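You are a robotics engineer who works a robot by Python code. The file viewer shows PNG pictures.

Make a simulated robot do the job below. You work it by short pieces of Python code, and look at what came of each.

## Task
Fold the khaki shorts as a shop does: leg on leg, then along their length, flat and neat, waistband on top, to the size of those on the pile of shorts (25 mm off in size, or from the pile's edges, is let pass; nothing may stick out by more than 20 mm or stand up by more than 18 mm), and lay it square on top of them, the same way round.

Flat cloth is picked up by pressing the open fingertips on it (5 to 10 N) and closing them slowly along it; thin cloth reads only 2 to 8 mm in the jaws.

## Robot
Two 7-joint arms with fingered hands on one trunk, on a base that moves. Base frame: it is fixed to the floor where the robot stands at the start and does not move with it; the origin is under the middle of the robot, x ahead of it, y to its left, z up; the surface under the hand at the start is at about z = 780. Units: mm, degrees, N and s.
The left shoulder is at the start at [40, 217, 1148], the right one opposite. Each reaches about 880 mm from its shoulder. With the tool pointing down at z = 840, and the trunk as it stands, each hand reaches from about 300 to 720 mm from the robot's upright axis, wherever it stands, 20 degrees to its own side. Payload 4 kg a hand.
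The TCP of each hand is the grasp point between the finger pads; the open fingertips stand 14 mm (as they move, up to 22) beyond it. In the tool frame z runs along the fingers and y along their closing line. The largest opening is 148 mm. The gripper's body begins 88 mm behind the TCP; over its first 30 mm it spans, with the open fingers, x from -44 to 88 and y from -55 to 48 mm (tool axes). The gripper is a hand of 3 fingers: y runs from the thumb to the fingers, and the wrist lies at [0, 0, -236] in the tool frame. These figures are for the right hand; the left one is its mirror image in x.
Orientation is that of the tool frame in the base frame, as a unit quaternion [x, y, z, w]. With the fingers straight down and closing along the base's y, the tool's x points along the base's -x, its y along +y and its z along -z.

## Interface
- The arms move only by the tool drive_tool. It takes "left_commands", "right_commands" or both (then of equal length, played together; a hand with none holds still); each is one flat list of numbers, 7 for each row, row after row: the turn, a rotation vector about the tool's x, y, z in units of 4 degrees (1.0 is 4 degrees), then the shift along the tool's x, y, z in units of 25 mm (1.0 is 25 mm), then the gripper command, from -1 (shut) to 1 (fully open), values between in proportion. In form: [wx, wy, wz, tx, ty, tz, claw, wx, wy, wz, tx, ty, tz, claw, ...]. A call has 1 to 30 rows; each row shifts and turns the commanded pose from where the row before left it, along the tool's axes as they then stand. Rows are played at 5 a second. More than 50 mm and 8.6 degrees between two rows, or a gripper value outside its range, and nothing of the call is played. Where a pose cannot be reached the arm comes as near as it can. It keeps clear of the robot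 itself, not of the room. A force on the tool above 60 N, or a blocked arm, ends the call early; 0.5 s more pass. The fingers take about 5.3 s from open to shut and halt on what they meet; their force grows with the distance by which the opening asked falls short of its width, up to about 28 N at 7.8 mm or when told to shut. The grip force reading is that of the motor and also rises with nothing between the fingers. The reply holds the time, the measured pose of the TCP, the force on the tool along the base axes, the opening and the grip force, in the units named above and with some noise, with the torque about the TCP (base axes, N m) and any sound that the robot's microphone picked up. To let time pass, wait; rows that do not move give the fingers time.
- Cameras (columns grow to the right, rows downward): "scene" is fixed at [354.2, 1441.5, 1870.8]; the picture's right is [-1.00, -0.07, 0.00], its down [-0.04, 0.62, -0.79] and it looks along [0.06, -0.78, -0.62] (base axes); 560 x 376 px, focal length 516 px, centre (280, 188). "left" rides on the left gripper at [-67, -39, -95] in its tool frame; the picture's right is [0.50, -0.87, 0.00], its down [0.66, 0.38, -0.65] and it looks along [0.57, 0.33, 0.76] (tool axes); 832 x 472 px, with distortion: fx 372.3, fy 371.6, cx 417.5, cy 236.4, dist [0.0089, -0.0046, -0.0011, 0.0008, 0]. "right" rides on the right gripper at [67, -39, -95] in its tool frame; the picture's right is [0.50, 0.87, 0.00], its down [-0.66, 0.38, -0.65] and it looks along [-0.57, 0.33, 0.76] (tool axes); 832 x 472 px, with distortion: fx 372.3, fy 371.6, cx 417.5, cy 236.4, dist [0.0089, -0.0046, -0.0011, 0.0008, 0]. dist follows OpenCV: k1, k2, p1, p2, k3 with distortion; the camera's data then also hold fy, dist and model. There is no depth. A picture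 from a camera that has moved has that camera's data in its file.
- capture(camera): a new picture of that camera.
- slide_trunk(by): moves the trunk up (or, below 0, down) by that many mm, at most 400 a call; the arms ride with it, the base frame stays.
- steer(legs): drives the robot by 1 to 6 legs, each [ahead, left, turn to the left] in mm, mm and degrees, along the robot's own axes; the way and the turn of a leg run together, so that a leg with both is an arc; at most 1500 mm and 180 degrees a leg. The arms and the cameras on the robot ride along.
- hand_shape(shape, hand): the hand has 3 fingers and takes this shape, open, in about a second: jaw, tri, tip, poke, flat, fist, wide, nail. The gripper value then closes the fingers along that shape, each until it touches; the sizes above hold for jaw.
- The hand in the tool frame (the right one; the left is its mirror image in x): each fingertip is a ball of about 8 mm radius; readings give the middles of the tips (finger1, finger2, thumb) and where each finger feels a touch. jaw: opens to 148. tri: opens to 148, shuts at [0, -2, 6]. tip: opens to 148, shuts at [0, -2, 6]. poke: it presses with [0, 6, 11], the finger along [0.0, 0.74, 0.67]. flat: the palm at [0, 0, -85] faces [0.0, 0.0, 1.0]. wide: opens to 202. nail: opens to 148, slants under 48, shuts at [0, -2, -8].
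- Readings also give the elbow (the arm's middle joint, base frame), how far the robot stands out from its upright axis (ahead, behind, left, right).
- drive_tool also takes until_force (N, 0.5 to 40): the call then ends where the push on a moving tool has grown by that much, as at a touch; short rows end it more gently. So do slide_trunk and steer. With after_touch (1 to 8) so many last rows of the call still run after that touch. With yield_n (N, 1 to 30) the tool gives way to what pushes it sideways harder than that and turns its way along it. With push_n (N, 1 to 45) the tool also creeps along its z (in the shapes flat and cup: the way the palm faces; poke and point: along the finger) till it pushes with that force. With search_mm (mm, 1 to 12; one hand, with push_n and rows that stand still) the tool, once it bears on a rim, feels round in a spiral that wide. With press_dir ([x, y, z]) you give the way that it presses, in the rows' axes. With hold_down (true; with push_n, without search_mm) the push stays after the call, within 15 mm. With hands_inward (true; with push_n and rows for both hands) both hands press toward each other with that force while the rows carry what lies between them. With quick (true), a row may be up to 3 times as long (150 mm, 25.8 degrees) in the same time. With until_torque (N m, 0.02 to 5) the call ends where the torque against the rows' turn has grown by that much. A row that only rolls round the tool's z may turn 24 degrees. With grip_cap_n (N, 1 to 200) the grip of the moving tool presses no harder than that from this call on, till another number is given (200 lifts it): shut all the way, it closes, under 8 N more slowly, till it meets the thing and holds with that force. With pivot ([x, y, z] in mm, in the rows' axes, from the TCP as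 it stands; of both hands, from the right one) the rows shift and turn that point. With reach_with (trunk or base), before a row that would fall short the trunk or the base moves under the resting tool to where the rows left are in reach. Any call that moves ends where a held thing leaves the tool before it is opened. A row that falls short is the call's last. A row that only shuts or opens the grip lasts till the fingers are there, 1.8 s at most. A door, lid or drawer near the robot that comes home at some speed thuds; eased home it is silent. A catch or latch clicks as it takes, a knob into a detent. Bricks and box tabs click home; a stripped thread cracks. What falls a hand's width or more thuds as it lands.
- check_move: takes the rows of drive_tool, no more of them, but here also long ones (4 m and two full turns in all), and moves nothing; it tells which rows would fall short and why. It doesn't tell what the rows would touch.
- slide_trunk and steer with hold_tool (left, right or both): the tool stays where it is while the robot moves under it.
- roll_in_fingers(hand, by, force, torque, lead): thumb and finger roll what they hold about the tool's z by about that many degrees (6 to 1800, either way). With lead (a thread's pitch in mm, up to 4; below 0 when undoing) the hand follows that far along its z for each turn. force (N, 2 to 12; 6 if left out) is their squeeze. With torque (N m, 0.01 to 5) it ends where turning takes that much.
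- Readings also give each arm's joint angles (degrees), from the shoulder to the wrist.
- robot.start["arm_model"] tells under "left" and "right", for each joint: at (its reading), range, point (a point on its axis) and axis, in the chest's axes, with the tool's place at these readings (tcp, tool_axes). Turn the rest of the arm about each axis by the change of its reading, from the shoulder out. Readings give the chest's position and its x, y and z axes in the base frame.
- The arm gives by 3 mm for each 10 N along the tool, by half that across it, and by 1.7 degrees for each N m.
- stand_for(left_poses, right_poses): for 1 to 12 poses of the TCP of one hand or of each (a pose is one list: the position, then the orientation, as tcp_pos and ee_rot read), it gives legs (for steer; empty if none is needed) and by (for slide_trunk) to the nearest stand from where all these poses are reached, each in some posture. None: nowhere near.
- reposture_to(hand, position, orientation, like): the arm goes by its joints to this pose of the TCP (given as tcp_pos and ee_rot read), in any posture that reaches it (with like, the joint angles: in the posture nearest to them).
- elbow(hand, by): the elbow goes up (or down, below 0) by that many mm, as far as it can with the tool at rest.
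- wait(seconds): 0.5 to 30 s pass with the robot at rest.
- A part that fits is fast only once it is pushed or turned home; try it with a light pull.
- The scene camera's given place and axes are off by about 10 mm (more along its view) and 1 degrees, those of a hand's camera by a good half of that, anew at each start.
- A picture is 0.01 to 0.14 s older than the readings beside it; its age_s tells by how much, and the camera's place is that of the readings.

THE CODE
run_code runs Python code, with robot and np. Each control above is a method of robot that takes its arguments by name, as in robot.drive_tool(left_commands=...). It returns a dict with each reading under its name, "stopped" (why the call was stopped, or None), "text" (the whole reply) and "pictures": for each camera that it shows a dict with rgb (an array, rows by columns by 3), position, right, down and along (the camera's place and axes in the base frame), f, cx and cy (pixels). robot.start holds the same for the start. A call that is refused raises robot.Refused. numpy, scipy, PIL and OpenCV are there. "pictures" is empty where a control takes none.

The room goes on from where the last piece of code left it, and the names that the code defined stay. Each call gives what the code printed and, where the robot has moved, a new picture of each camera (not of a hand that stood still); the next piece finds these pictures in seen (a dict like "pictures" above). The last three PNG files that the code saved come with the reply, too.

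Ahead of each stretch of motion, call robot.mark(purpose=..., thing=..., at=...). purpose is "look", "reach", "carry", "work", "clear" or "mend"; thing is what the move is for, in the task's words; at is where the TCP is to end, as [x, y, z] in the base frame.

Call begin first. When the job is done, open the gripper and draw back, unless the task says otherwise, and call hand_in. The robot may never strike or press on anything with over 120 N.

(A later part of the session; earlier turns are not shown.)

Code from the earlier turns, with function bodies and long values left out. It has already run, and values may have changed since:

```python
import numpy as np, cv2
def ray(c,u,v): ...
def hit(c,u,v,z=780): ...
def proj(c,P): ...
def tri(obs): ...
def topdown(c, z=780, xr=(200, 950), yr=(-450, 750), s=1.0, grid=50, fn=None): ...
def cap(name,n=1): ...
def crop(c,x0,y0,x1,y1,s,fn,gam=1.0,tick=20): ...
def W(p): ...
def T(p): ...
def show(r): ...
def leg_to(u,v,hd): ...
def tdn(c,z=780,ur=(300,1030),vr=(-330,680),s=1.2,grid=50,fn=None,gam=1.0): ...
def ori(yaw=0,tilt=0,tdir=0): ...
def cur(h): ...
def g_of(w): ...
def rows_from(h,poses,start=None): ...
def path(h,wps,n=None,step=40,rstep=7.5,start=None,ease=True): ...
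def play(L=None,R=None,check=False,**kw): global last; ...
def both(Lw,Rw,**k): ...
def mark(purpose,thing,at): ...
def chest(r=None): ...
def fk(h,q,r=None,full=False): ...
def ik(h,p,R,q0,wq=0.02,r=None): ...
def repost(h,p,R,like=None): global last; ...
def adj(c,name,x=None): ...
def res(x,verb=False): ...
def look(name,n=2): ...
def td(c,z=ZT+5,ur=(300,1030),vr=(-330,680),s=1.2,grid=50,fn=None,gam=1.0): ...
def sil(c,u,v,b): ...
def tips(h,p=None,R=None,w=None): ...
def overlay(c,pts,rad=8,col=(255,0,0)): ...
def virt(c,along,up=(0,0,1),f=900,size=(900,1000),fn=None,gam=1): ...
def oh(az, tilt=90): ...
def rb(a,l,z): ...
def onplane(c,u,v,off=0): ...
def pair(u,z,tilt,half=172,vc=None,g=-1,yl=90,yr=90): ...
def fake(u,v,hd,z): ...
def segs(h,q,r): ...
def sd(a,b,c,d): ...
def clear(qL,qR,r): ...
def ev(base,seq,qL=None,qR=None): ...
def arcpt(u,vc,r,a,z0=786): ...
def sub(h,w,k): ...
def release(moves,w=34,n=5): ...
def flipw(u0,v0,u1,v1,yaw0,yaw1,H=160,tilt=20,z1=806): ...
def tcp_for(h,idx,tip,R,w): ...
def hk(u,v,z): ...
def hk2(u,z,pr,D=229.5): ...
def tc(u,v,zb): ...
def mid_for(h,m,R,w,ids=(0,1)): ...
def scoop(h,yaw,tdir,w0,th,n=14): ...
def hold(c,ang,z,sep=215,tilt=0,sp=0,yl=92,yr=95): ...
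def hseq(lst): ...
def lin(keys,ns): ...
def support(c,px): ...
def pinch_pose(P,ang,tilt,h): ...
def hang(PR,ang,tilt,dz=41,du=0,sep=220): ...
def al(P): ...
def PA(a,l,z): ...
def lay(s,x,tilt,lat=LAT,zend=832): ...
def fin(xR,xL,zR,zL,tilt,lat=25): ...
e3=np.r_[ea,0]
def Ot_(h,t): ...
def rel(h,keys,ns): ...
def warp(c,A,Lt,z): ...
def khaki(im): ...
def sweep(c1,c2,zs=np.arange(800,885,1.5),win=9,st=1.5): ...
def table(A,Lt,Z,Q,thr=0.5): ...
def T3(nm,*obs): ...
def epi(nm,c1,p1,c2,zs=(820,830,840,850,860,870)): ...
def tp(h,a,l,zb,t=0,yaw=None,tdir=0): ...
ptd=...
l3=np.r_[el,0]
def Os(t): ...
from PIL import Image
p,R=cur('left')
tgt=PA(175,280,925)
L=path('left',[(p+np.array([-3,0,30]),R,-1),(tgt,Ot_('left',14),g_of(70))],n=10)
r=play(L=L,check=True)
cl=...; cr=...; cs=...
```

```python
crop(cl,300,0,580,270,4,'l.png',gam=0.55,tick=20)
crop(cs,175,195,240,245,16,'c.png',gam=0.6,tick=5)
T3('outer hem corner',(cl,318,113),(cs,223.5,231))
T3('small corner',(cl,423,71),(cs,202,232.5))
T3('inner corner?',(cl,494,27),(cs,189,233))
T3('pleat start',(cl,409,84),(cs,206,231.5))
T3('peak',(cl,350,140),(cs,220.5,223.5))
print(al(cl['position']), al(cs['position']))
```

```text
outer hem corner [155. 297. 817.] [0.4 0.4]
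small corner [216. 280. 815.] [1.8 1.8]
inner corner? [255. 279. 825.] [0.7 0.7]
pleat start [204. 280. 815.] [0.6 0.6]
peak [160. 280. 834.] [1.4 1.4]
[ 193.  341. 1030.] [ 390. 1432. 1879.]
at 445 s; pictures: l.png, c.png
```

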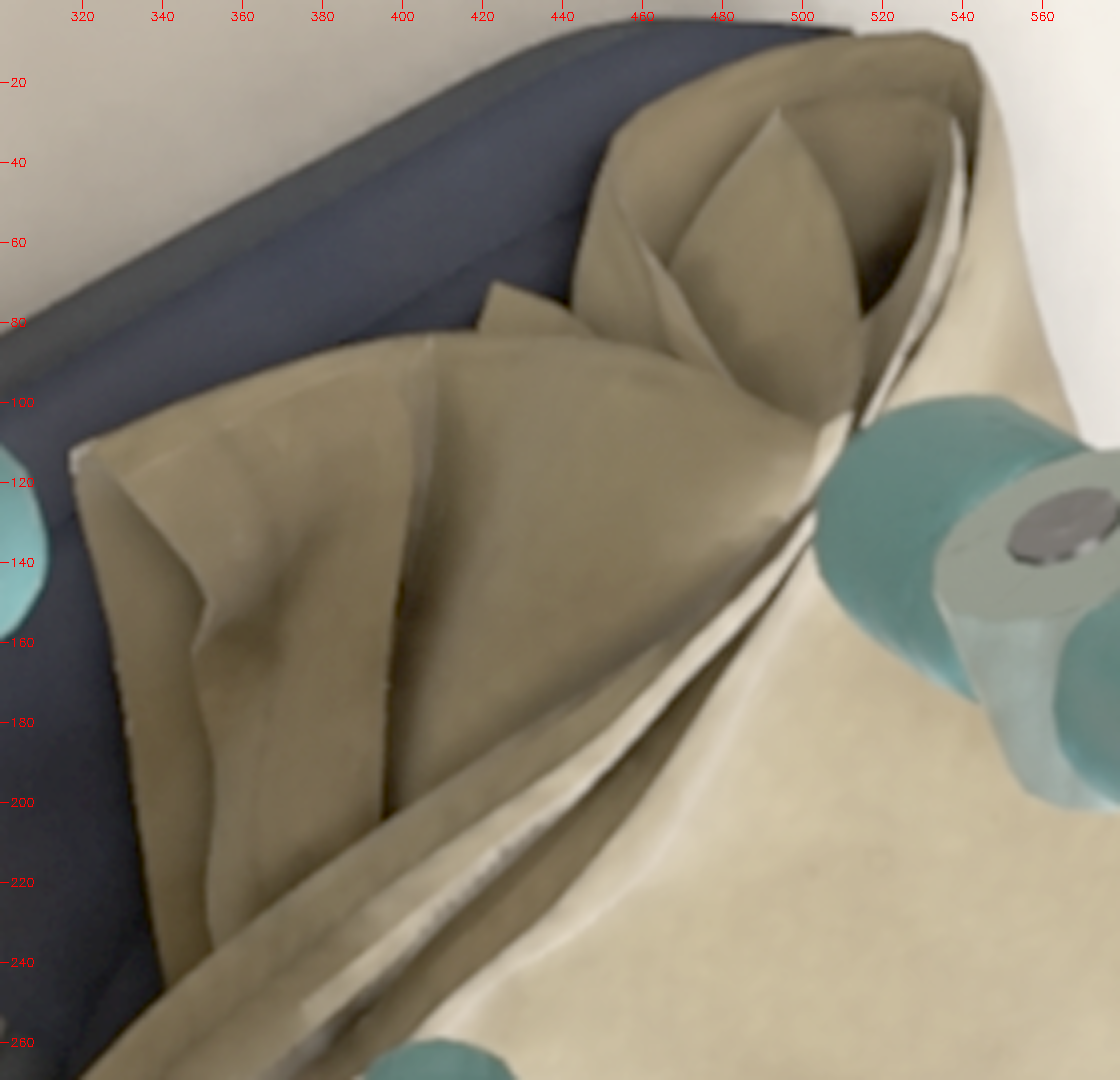

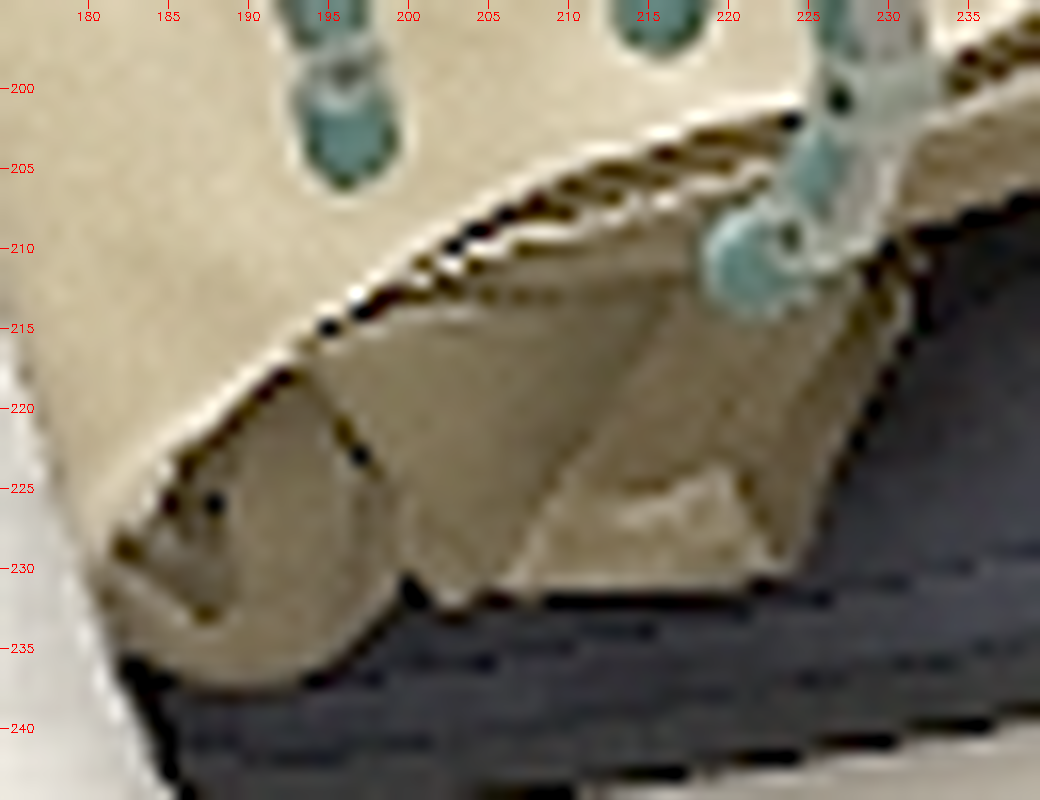

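```python
def curve3(nm,c1,pts1,c2,poly2):
    poly=np.array(poly2,float); s=np.r_[0,np.cumsum(np.linalg.norm(np.diff(poly,axis=0),axis=1))]
    ss=np.linspace(0,s[-1],200); Q=np.c_[np.interp(ss,s,poly[:,0]),np.interp(ss,s,poly[:,1])]
    for x,y in pts1:
        best=min(((tri([(c1,x,y),(c2,*q)])) for q in Q),key=lambda t:np.sum(np.abs(t[1])))
        print(nm,(x,y),al(best[0]),np.round(best[1],1))
curve3('inner edge',cl,[(380,88),(420,83),(450,86),(480,93),(503,104)],cs,[(215,231.5),(206,231.5),(201,229),(197,222),(193,217)])
curve3('waist edge',cl,[(505,122),(470,160),(430,188),(395,208),(350,238)],cs,[(193,216),(200,213),(208,213),(218,212),(228,210),(240,206)])
def tq(h,a,l,zb,t,yaw,tdir): return tp(h,a,l,zb,t,yaw=yaw,tdir=tdir)
for t,td in [(26,-45),(28,-40),(30,-35)]:
    A=tq('left',219,261,855,t,60,td); B=tq('left',219,261,816,t,60,td); C=tq('left',80,278,816,t,60,td)
    L=path('left',[A,B,C],n=14); print(t,td); play(L=L,check=True)
```

```text
inner edge (380, 88) [190. 288. 818.] [0.1 0.1]
inner edge (420, 83) [209. 277. 818.] [0.1 0.1]
inner edge (450, 86) [220. 271. 831.] [0.1 0.1]
inner edge (480, 93) [228. 267. 854.] [0.1 0.1]
inner edge (503, 104) [233. 260. 862.] [0.1 0.1]
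waist edge (505, 122) [230. 252. 865.] [0.1 0.1]
waist edge (470, 160) [207. 244. 861.] [0.1 0.1]
waist edge (430, 188) [181. 236. 848.] [0.1 0.1]
waist edge (395, 208) [158. 236. 843.] [0.1 0.1]
waist edge (350, 238) [125. 236. 841.] [0.1 0.1]
26 -45
every row is in reach
left fingertips at the last pose, as now bent (base frame): [[544.0, 307.0, 812.0], [536.0, 234.0, 821.0], [598.0, 267.0, 843.0]]
28 -40
every row is in reach
left fingertips at the last pose, as now bent (base frame): [[544.0, 307.0, 813.0], [536.0, 234.0, 819.0], [597.0, 267.0, 845.0]]
30 -35
every row is in reach
left fingertips at the last pose, as now bent (base frame): [[545.0, 307.0, 813.0], [537.0, 234.0, 816.0], [596.0, 266.0, 847.0]]
at 445 s; pictures: scene
```

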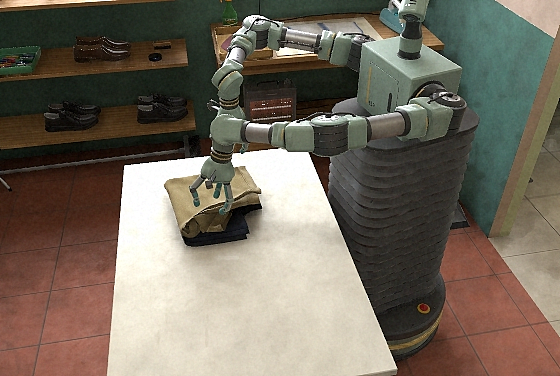

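```python
A0=tq('left',190,278,880,24,68,-35); A=tq('left',204,272,846,29,60,-45); B=tq('left',212,267,813,29,60,-45)
L=path('left',[(A0[0],A0[1],-1),A],n=12)
L=[(p,R,-1) for p,R,g in L]
mark('mend','khaki shorts: bunched leg corner',B[0])
play(L=L)
print([al(t) for t in tips('left')])
play(L=path('left',[B],n=7,ease=False),until_force=3)
print([al(t) for t in tips('left')])
cl=look('left',3); cs=look('scene',6)
crop(cl,0,0,832,472,1.5,'l.png',gam=0.6,tick=40)
crop(cs,165,170,275,250,10,'c.png',gam=0.6,tick=10)
```

```text
left uvz [730.1 132.1 860.8] z [ 0.4  -0.28 -0.87] y [-0.84  0.28 -0.47] F [1.6 0.4 1.2] w 0.0 g 28.0 q [83.4, 15.4, -95.7, 57.9, -104.2, 59.9, -7.9]
right uvz [ 614.  -145.7  930.9] z [ 0. -0. -1.] y [-0.98 -0.17  0.  ] F [-0.5 -0.8  0.3] w 69.9 g 0.1 q [101.3, 38.5, -106.0, 96.5, -111.4, 95.9, 30.2]
t 447.6 stopped None base [ 57.9 -62.1] 27.8 chest z 1161.5
[array([203., 279., 853.]), array([198., 270., 854.]), array([209., 270., 858.])]
left uvz [738.5 128.5 832. ] z [ 0.4  -0.27 -0.88] y [-0.84  0.27 -0.46] F [-1.   0.4  1.7] w 0.0 g 28.4 q [80.6, 12.2, -95.5, 51.5, -103.6, 58.1, -10.5]
right uvz [ 614.1 -145.6  930.6] z [ 0. -0. -1.] y [-0.98 -0.17  0.  ] F [-0.3 -1.1  0.3] w 69.9 g 0.0 q [101.2, 38.4, -106.0, 96.4, -111.4, 95.9, 30.2]
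t 449.8 stopped stopped in row 7 (left hand): the force on the tool changed by as much as was asked; the commanded pose now lies on the row's line, as far along as the tool got base [ 57.9 -62.1] 27.8 chest z 1161.5
[array([212., 273., 825.]), array([205., 265., 825.]), array([216., 265., 829.])]
at 450 s; pictures: scene, left, l.png, c.png
```

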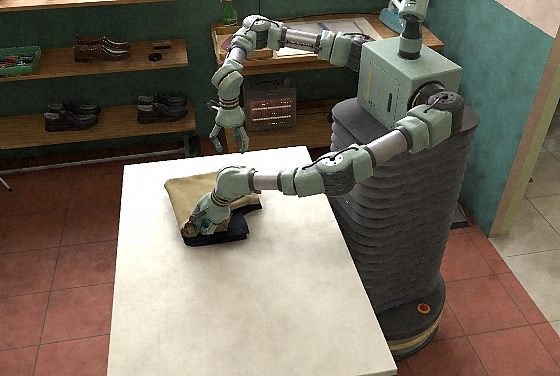

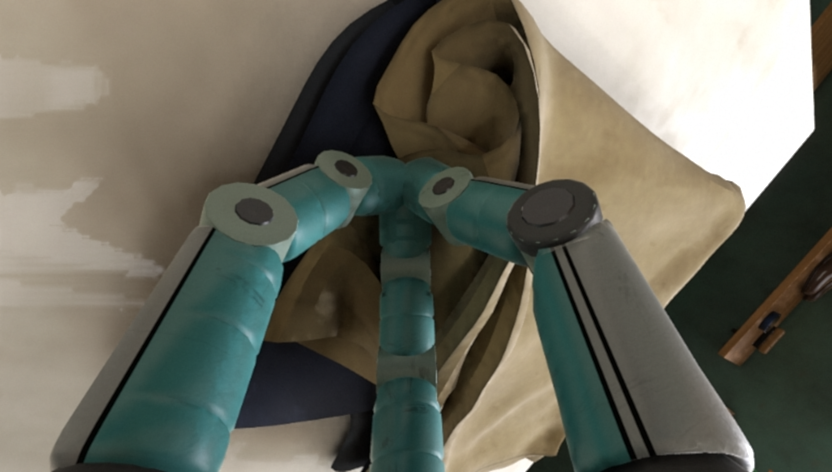

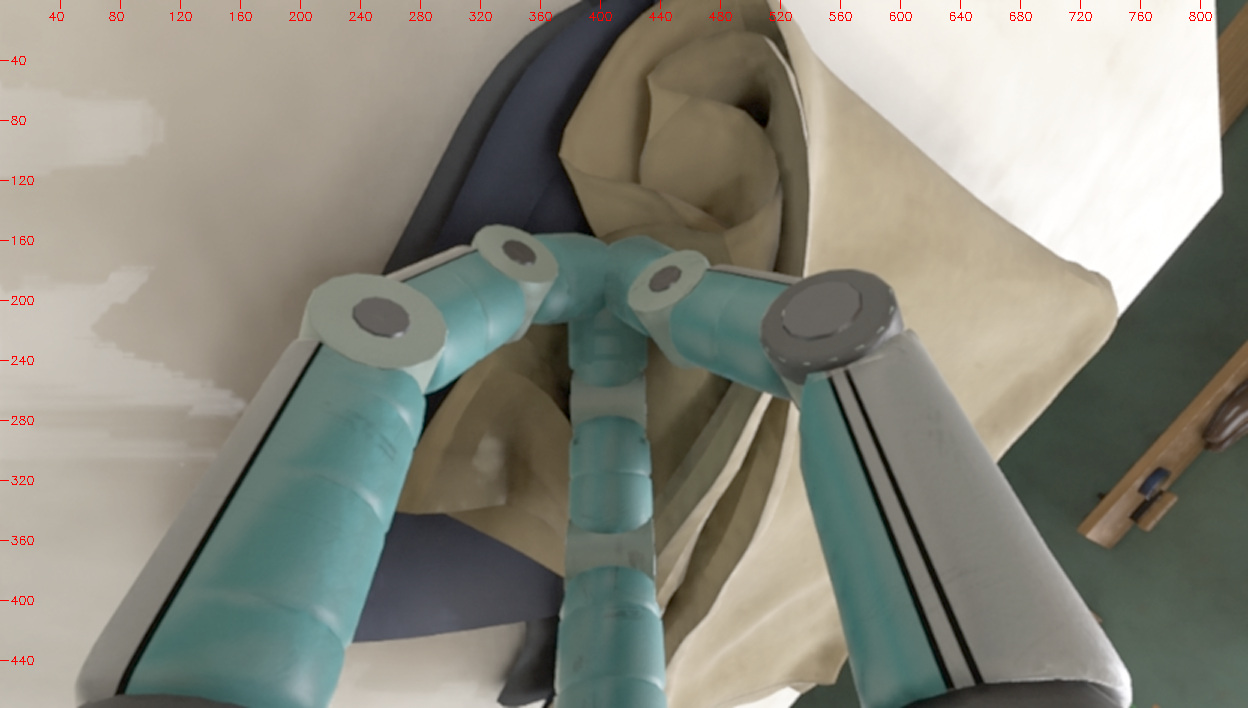

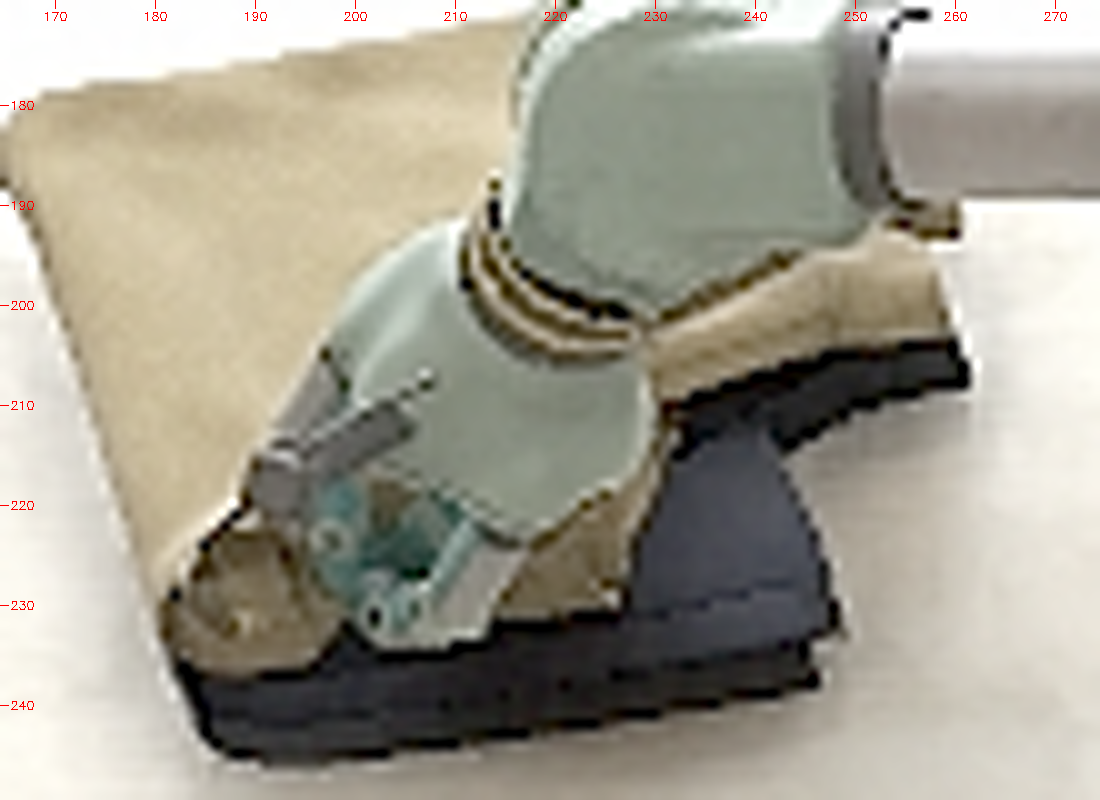

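```python
p,R=cur('left')
d=(-55*e3+7*l3)
L=[(p,R,-1)]*2+path('left',[(p+d,R,-1)],n=8)
mark('mend','khaki shorts: bunched leg corner',p+d)
play(L=L,push_n=3.5,press_dir=R.inv().apply([0,0,-1]).tolist())
print([al(t) for t in tips('left')])
cl=look('left',3); cs=look('scene',6)
crop(cl,0,0,832,472,1.5,'l.png',gam=0.6,tick=40)
crop(cs,165,170,275,250,10,'c.png',gam=0.6,tick=10)
```

```text
left uvz [684.7 126.2 830.2] z [ 0.4  -0.27 -0.87] y [-0.84  0.27 -0.47] F [2.4 0.4 3.5] w 0.0 g 28.1 q [81.6, 21.3, -98.7, 73.7, -113.5, 55.5, 7.9]
right uvz [ 614.  -145.7  930.9] z [ 0. -0. -1.] y [-0.98 -0.17  0.  ] F [-0.  -0.9 -0.2] w 69.9 g 0.0 q [101.2, 38.5, -106.0, 96.4, -111.4, 95.9, 30.2]
t 452.3 stopped None base [ 57.9 -62.1] 27.8 chest z 1161.5
[array([158., 280., 824.]), array([153., 272., 824.]), array([163., 272., 827.])]
at 452 s; pictures: scene, left, l.png, c.png
```

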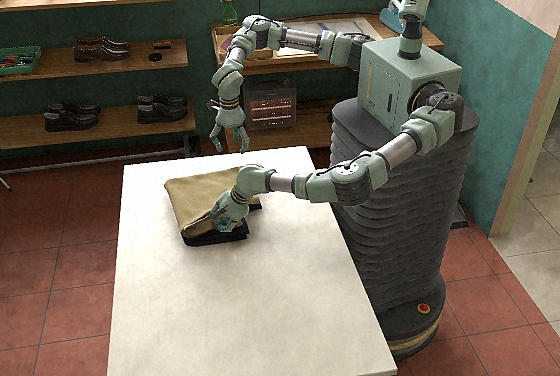

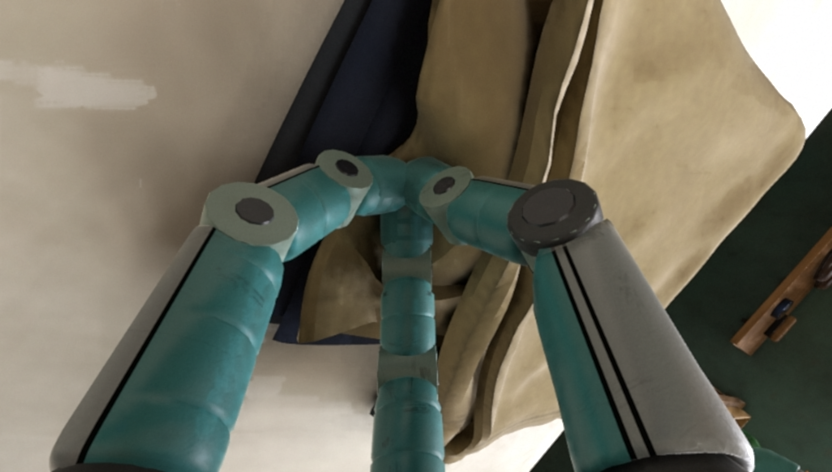

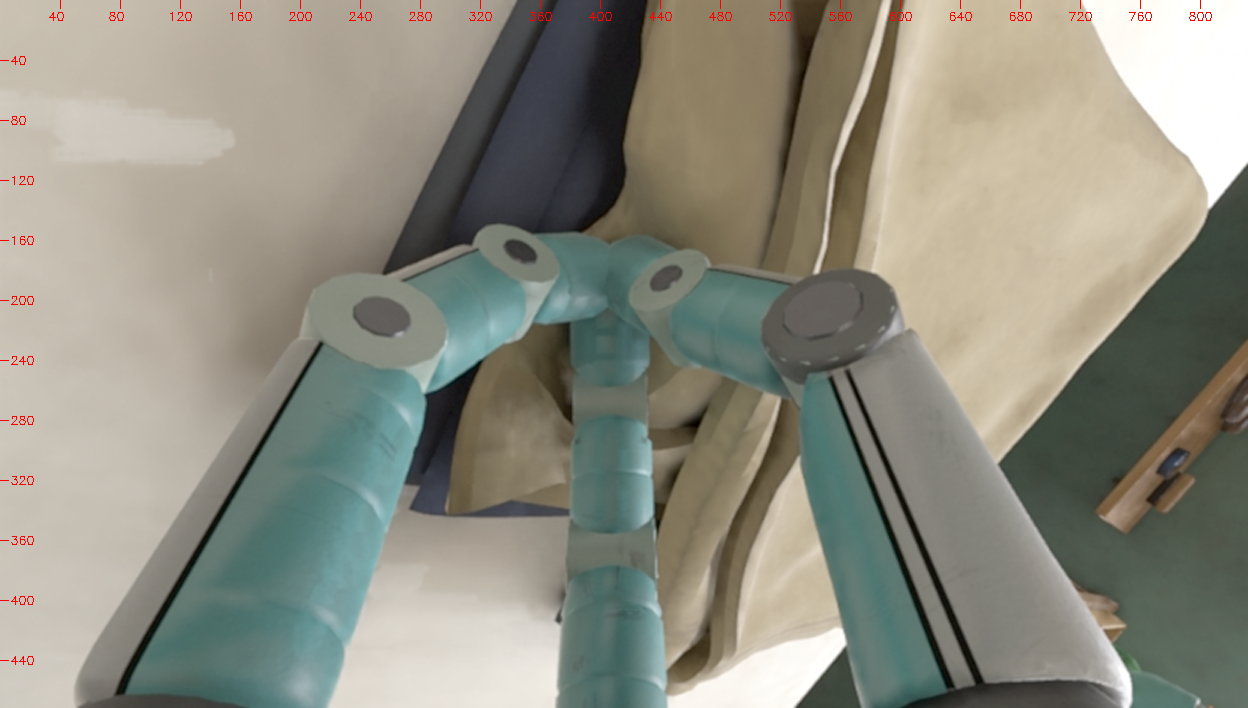

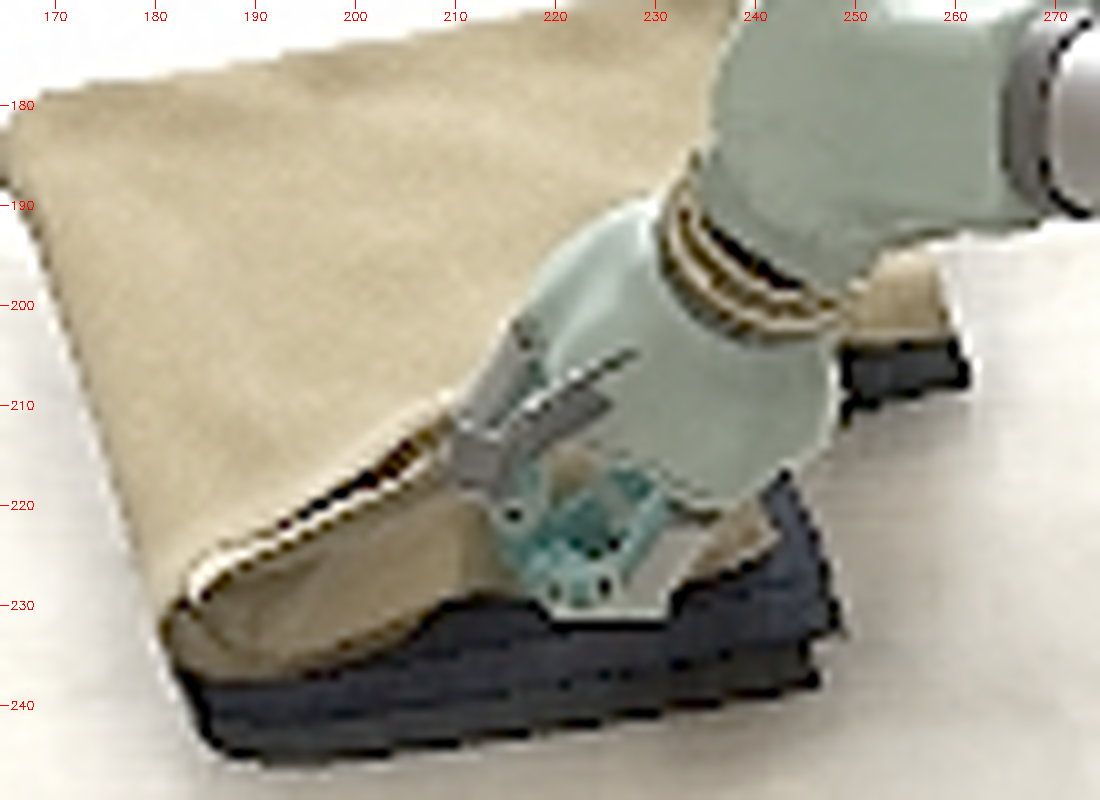

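```python
T3('hem corner',(cl,299,342),(cs,242.5,223))
p,R=cur('left')
d=(-24*e3+6*l3)
L=path('left',[(p+d,R,-1)],n=5)
mark('mend','khaki shorts: bunched leg corner',p+d)
play(L=L,push_n=3.0,press_dir=R.inv().apply([0,0,-1]).tolist())
print([al(t) for t in tips('left')])
cl=look('left',3); cs=look('scene',6)
crop(cl,0,0,832,472,1.5,'l.png',gam=0.6,tick=40)
crop(cs,165,170,275,250,10,'c.png',gam=0.6,tick=10)
```

```text
hem corner [ 93. 288. 821.] [0.7 0.7]
left uvz [659.2 127.7 828.5] z [ 0.4  -0.27 -0.88] y [-0.84  0.27 -0.47] F [2.1 0.4 2.2] w 0.0 g 28.1 q [81.8, 24.7, -99.6, 81.5, -117.7, 55.6, 14.0]
right uvz [ 614.  -145.7  930.9] z [ 0. -0. -1.] y [-0.98 -0.17  0.  ] F [-0.3 -1.   0.5] w 69.9 g 0.1 q [101.2, 38.5, -106.0, 96.4, -111.4, 95.9, 30.2]
t 453.7 stopped None base [ 57.9 -62.1] 27.8 chest z 1161.5
[array([134., 285., 823.]), array([129., 277., 823.]), array([138., 278., 825.])]
at 454 s; pictures: scene, left, l.png, c.png
```

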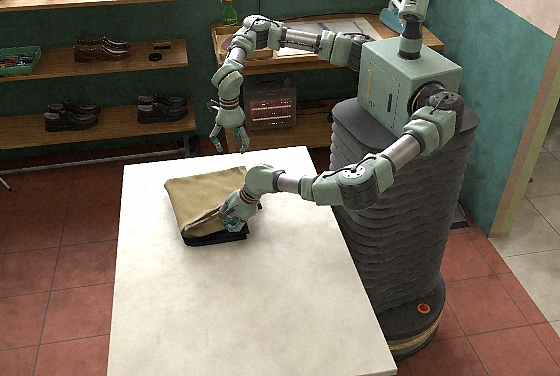

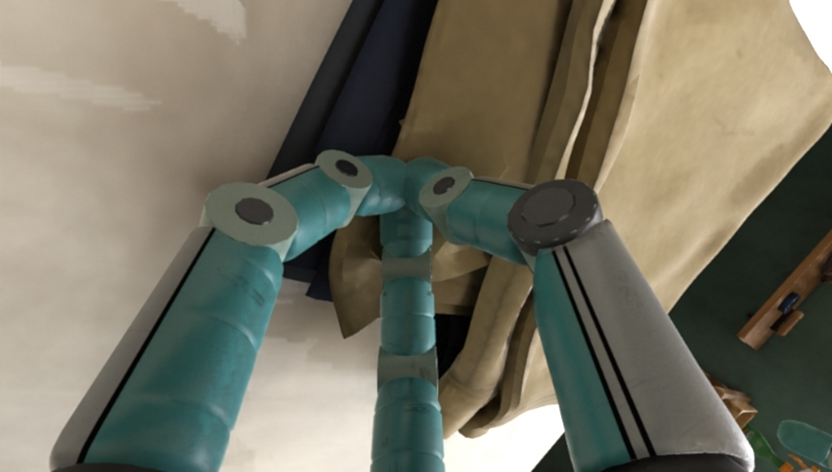

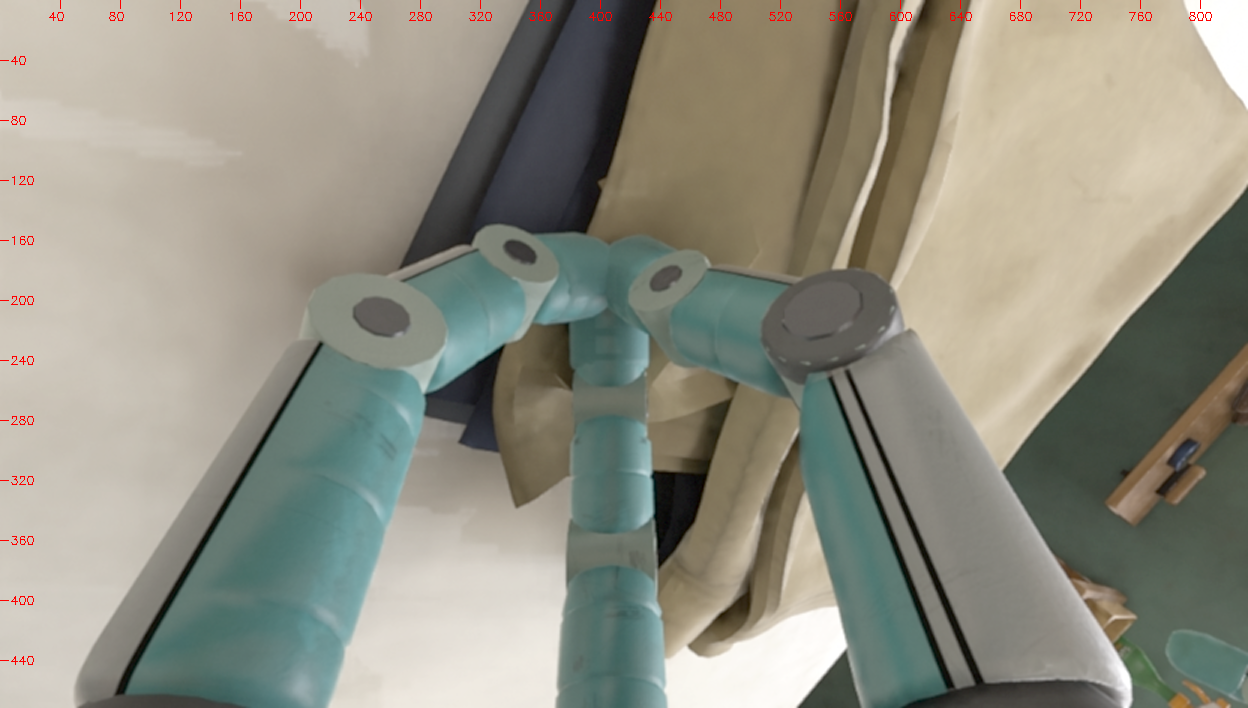

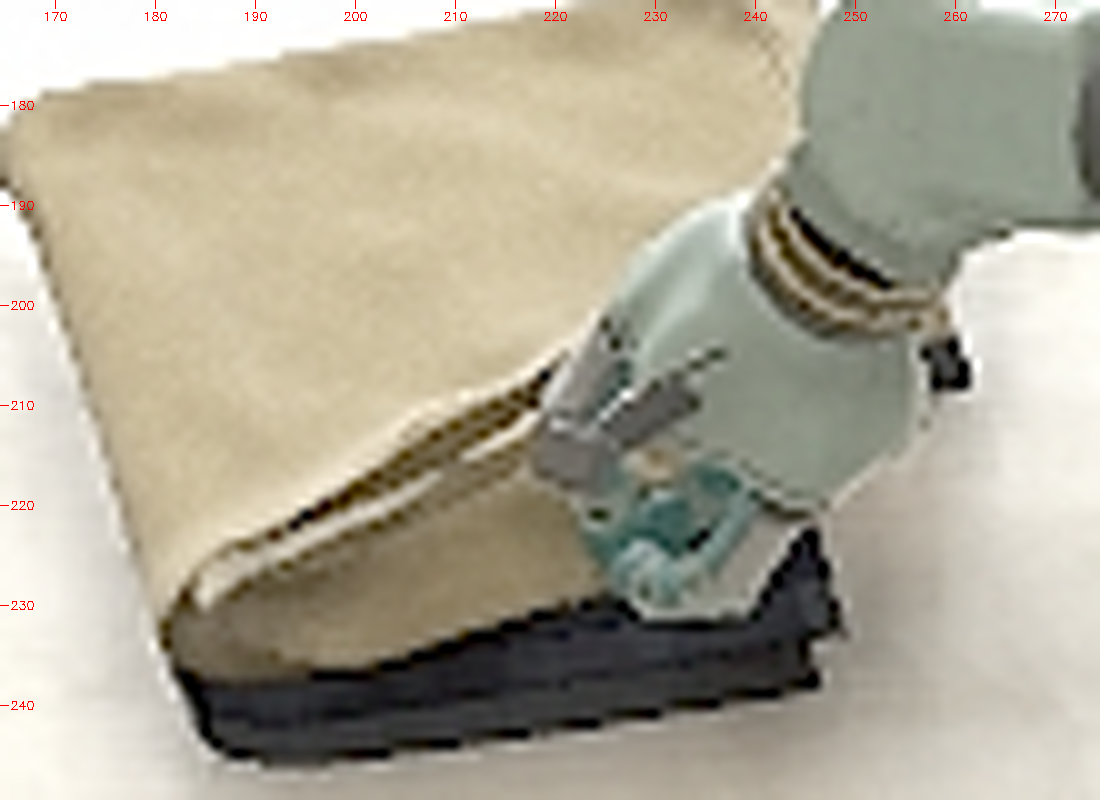

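```python
cl=look('left',5); cs=look('scene',8)
crop(cl,300,0,620,200,4,'l.png',gam=0.5,tick=20)
crop(cs,175,205,235,245,18,'c.png',gam=0.55,tick=5)
for z in (814,818,822,826): print(z,al(hit(cl,398,121,z)),al(hit(cl,345,338,z)))
curve3('inner edge',cl,[(436,2),(424,50),(412,90),(400,130)],cs,[(190,237),(200,236.3),(208,234.5),(216,231.5),(224,229.5),(230,229)])
```

```text
814 [156. 288. 814.] [ 66. 272. 814.]
818 [156. 291. 818.] [ 69. 275. 818.]
822 [157. 293. 822.] [ 73. 278. 822.]
826 [157. 295. 826.] [ 76. 281. 826.]
inner edge (436, 2) [190. 293. 816.] [0. 0.]
inner edge (424, 50) [178. 291. 816.] [0.1 0.1]
inner edge (412, 90) [167. 287. 813.] [0.1 0.1]
inner edge (400, 130) [154. 284. 810.] [0.1 0.1]
at 454 s; pictures: l.png, c.png
```

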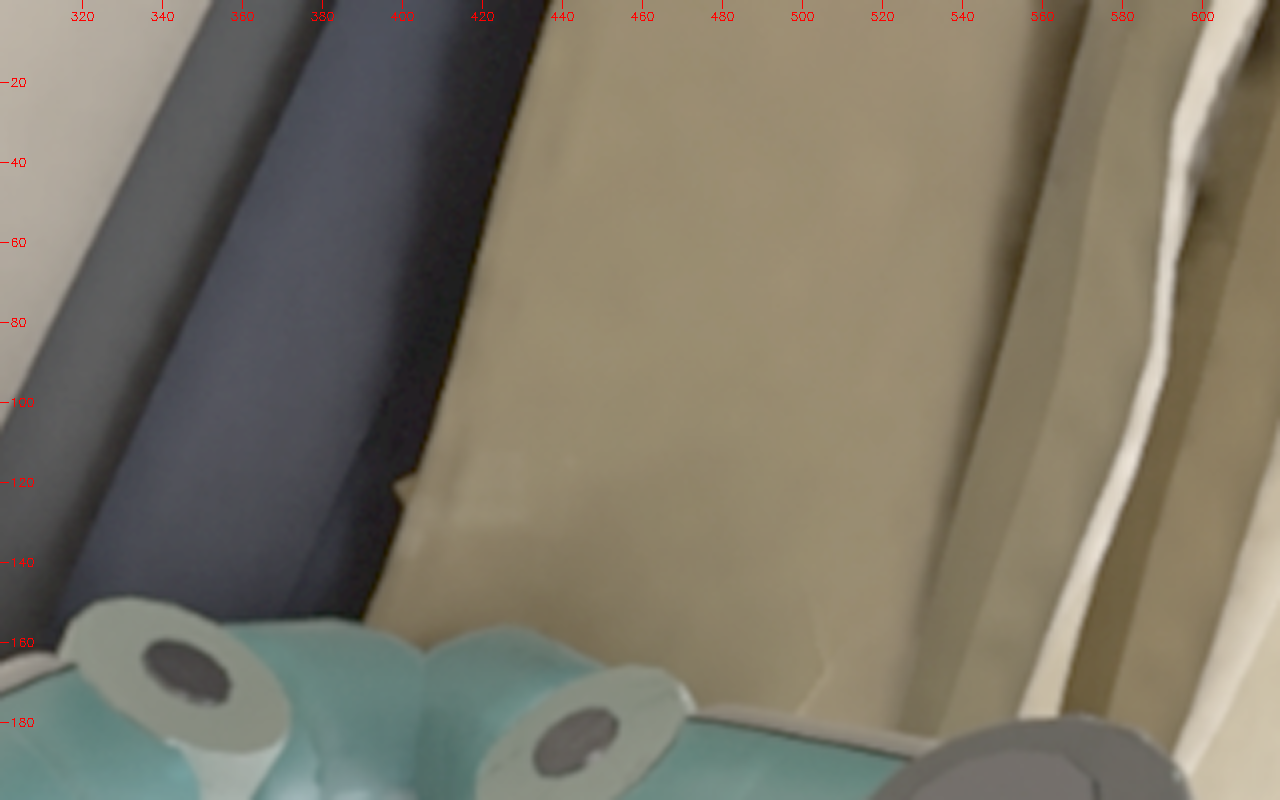

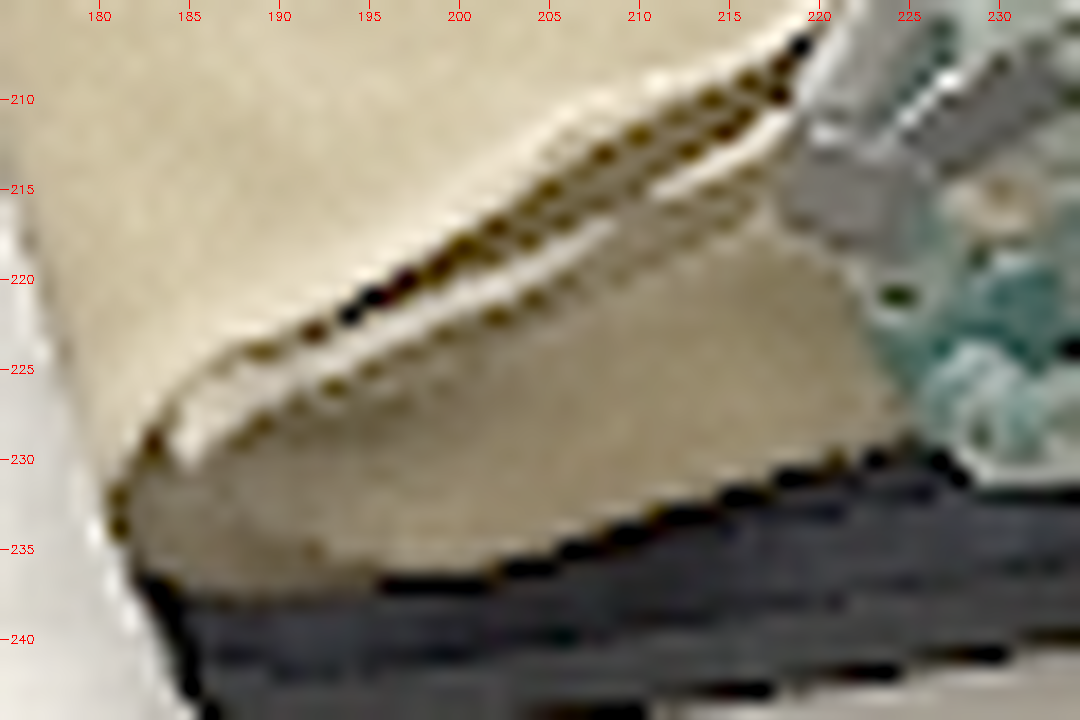

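```python
p,R=cur('left')
for t,pos in [(32,PA(160,325,885)),(28,PA(160,320,890))]:
    L=path('left',[(p+np.array([0,3,28]),R,-1),(pos,Os(t),g_of(70))],n=12)
    r=play(L=L,check=True)
    if 'every row' in r['text']: break
if 'every row' in r['text']:
    mark('mend','khaki shorts: outer leg corner',pos)
    play(L=L[:3])
    c1=look('left',4)
    play(L=L[3:])
    cl=look('left',4); cs=look('scene',6); print(al(cl['position']))
    crop(cl,0,0,832,472,1.5,'l.png',gam=0.55,tick=40)
    crop(c1,0,0,832,472,1.5,'l1.png',gam=0.55,tick=40)
    crop(cs,155,160,275,250,9,'c.png',gam=0.6,tick=10)
```

```text
every row is in reach
left fingertips at the last pose, as now bent (base frame): [[607.0, 342.0, 877.0], [615.0, 338.0, 882.0], [616.0, 346.0, 878.0]]
left uvz [661.9 139.1 860.3] z [ 0.34 -0.3  -0.89] y [-0.92  0.11 -0.39] F [-0.1 -0.1 -0.6] w 12.4 g 0.0 q [84.2, 25.3, -96.6, 78.3, -109.8, 61.8, 13.9]
right uvz [ 614.1 -145.6  930.9] z [ 0. -0. -1.] y [-0.98 -0.17  0.  ] F [-0.5 -0.7 -0.1] w 69.9 g 0.1 q [101.2, 38.5, -106.0, 96.4, -111.4, 95.9, 30.2]
t 455.5 stopped None base [ 57.9 -62.1] 27.8 chest z 1161.5
left uvz [680.6 175.  885.3] z [ 0.14 -0.51 -0.85] y [-0.78 -0.59  0.22] F [ 0.2 -1.1  0.7] w 70.2 g 0.0 q [82.8, 19.8, -88.7, 47.2, -88.7, 82.5, 24.1]
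right uvz [ 614.2 -145.5  930.9] z [ 0. -0. -1.] y [-0.98 -0.17  0.  ] F [-0.6 -1.   0.1] w 69.9 g 0.1 q [101.3, 38.5, -106.0, 96.5, -111.4, 95.9, 30.2]
t 458.5 stopped None base [ 57.9 -62.1] 27.8 chest z 1161.5
[161. 439. 928.]
at 458 s; pictures: scene, left, l.png, l1.png, c.png
```

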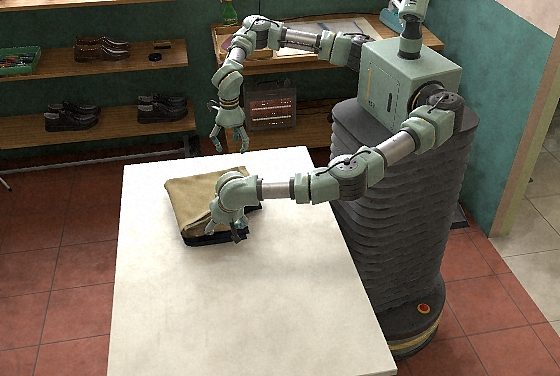

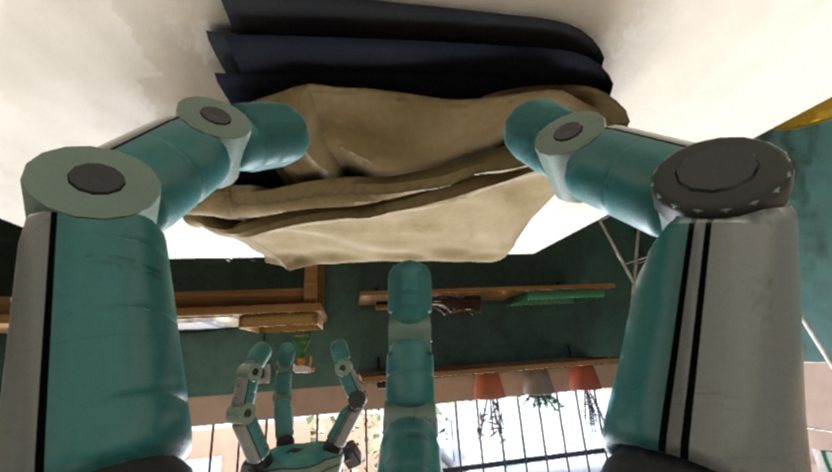

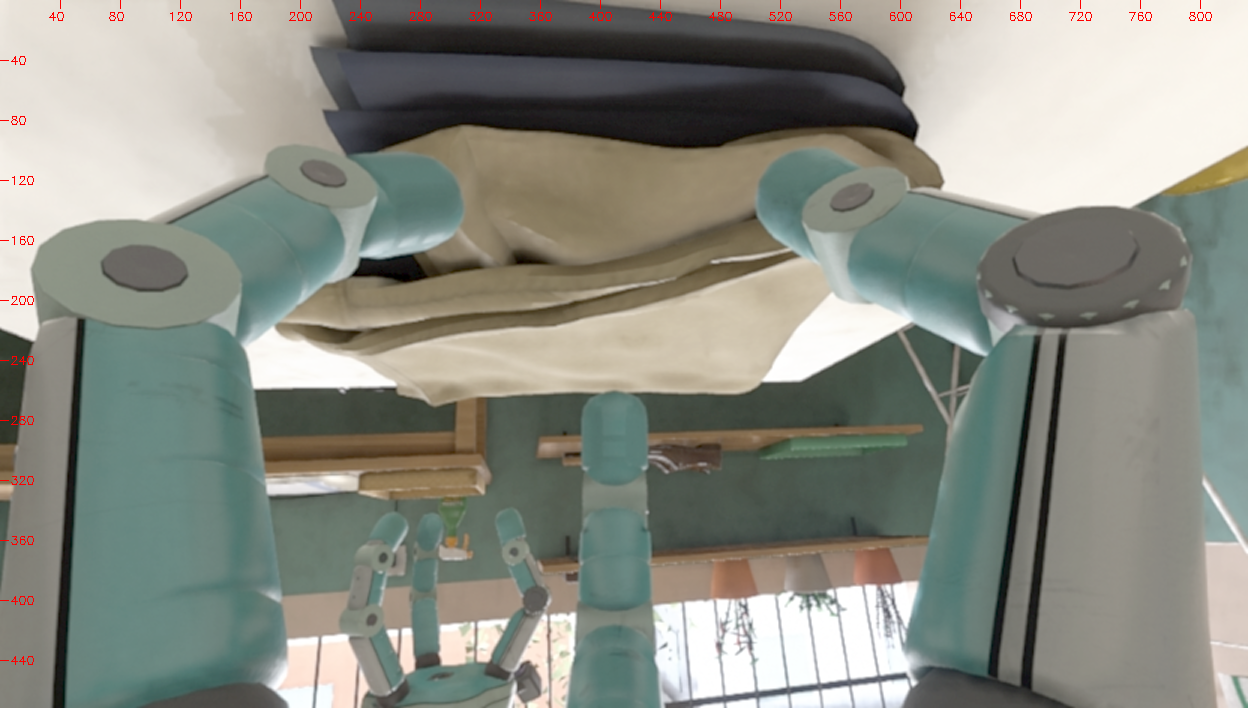

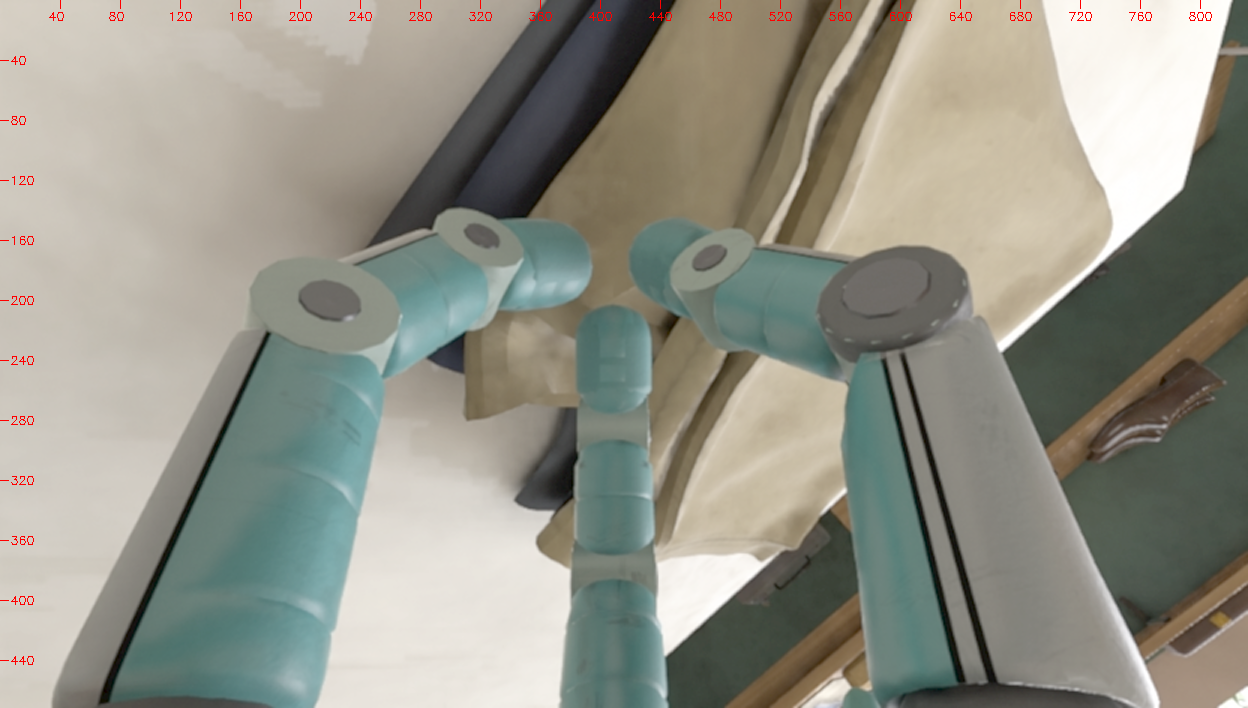

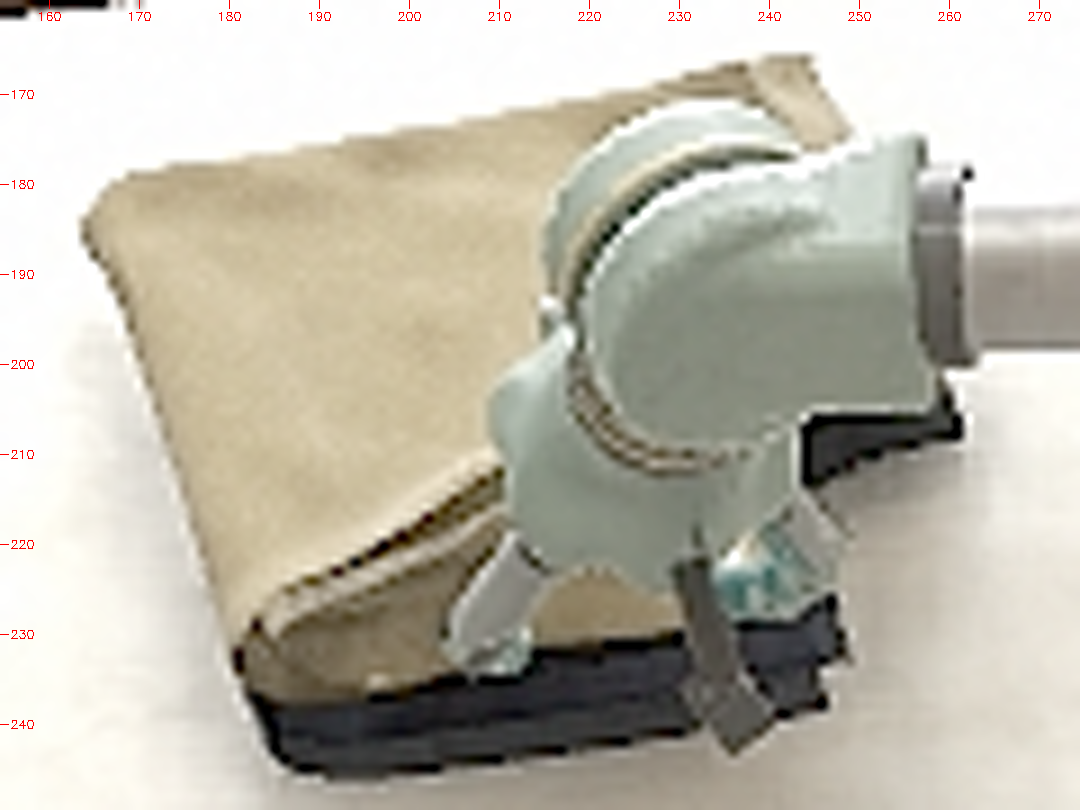

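```python
im=Image.fromarray((255*(np.clip(cl['rgb'],0,255)/255.)**0.5).astype(np.uint8)).crop((170,0,660,290)).rotate(180).resize((1470,870),Image.BICUBIC); im.save('l.png')
table(*sweep(cl,c1,win=6))
curve3('inner edge',c1,[(449,1),(430,35),(408,72),(380,105),(352,138)],cl,[(310,84),(350,87),(400,93),(440,98),(470,99),(500,93),(530,87),(560,85)])
ptd(c1,822,'t1.png',ar=(30,300),lr=(150,330),s=4,gam=0.55); ptd(cl,822,'t2.png',ar=(30,300),lr=(150,330),s=4,gam=0.55)
a=Image.open('t1.png');b=Image.open('t2.png');o=Image.new('RGB',(a.width*2,a.height));o.paste(a,(0,0));o.paste(b,(a.width,0));o.save('t.png')
```

```text
a\l  280  260  240  220  200  180  160  140  120  100   80   60   40   20    0
 280    .    .    .    .    .    .    .    .    .    .  816  818  813  809  807
 260    .    .    .    .  830  827  831  836  833  830  825  836  834  833  831
 240    .    .    .  836  834  833  830  842  837  833  831  831  831  833  830
 220    .  840  839  839  843  831  827    .  840  834  831  830  831  833  821
 200  824    .  842  842  800  866  864  863    .    .    .    .    .    .    .
 180  833  833  843  843    .    .    .    .    .    .    .    .    .    .    .
 160  839    .    .    .    .    .    .    .    .    .    .    .    .    .    .
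 140    .    .    .    .    .    .    .    .    .    .    .    .    .    .    .
 120    .  863  873  837  843  809  804  833  828  828    .    .    .    .    .
 100    .    .  870  834  842  806  800  830  827  824  827  825    .    .    .
  80    .    .    .  867  833  840  803  800  825  822  825  824  825  821  816
  60    .    .    .    .    .  839  837  800  825  822  825  824  822  828  830
  40    .    .    .    .    .    .  837  836  831  827  822  824  821  822  819
  20    .    .    .    .    .    .    .    .  828  828  825  828  825  822  830
   0    .    .    .    .    .    .    .    .    .    .    .    .    .  881  819
inner edge (449, 1) [198. 297. 822.] [0.1 0.1]
inner edge (430, 35) [186. 295. 821.] [0.1 0.1]
inner edge (408, 72) [172. 292. 817.] [0. 0.]
inner edge (380, 105) [156. 294. 815.] [0.1 0.1]
inner edge (352, 138) [140. 296. 813.] [0.1 0.1]
at 458 s; pictures: t1.png, t2.png, t.png
```

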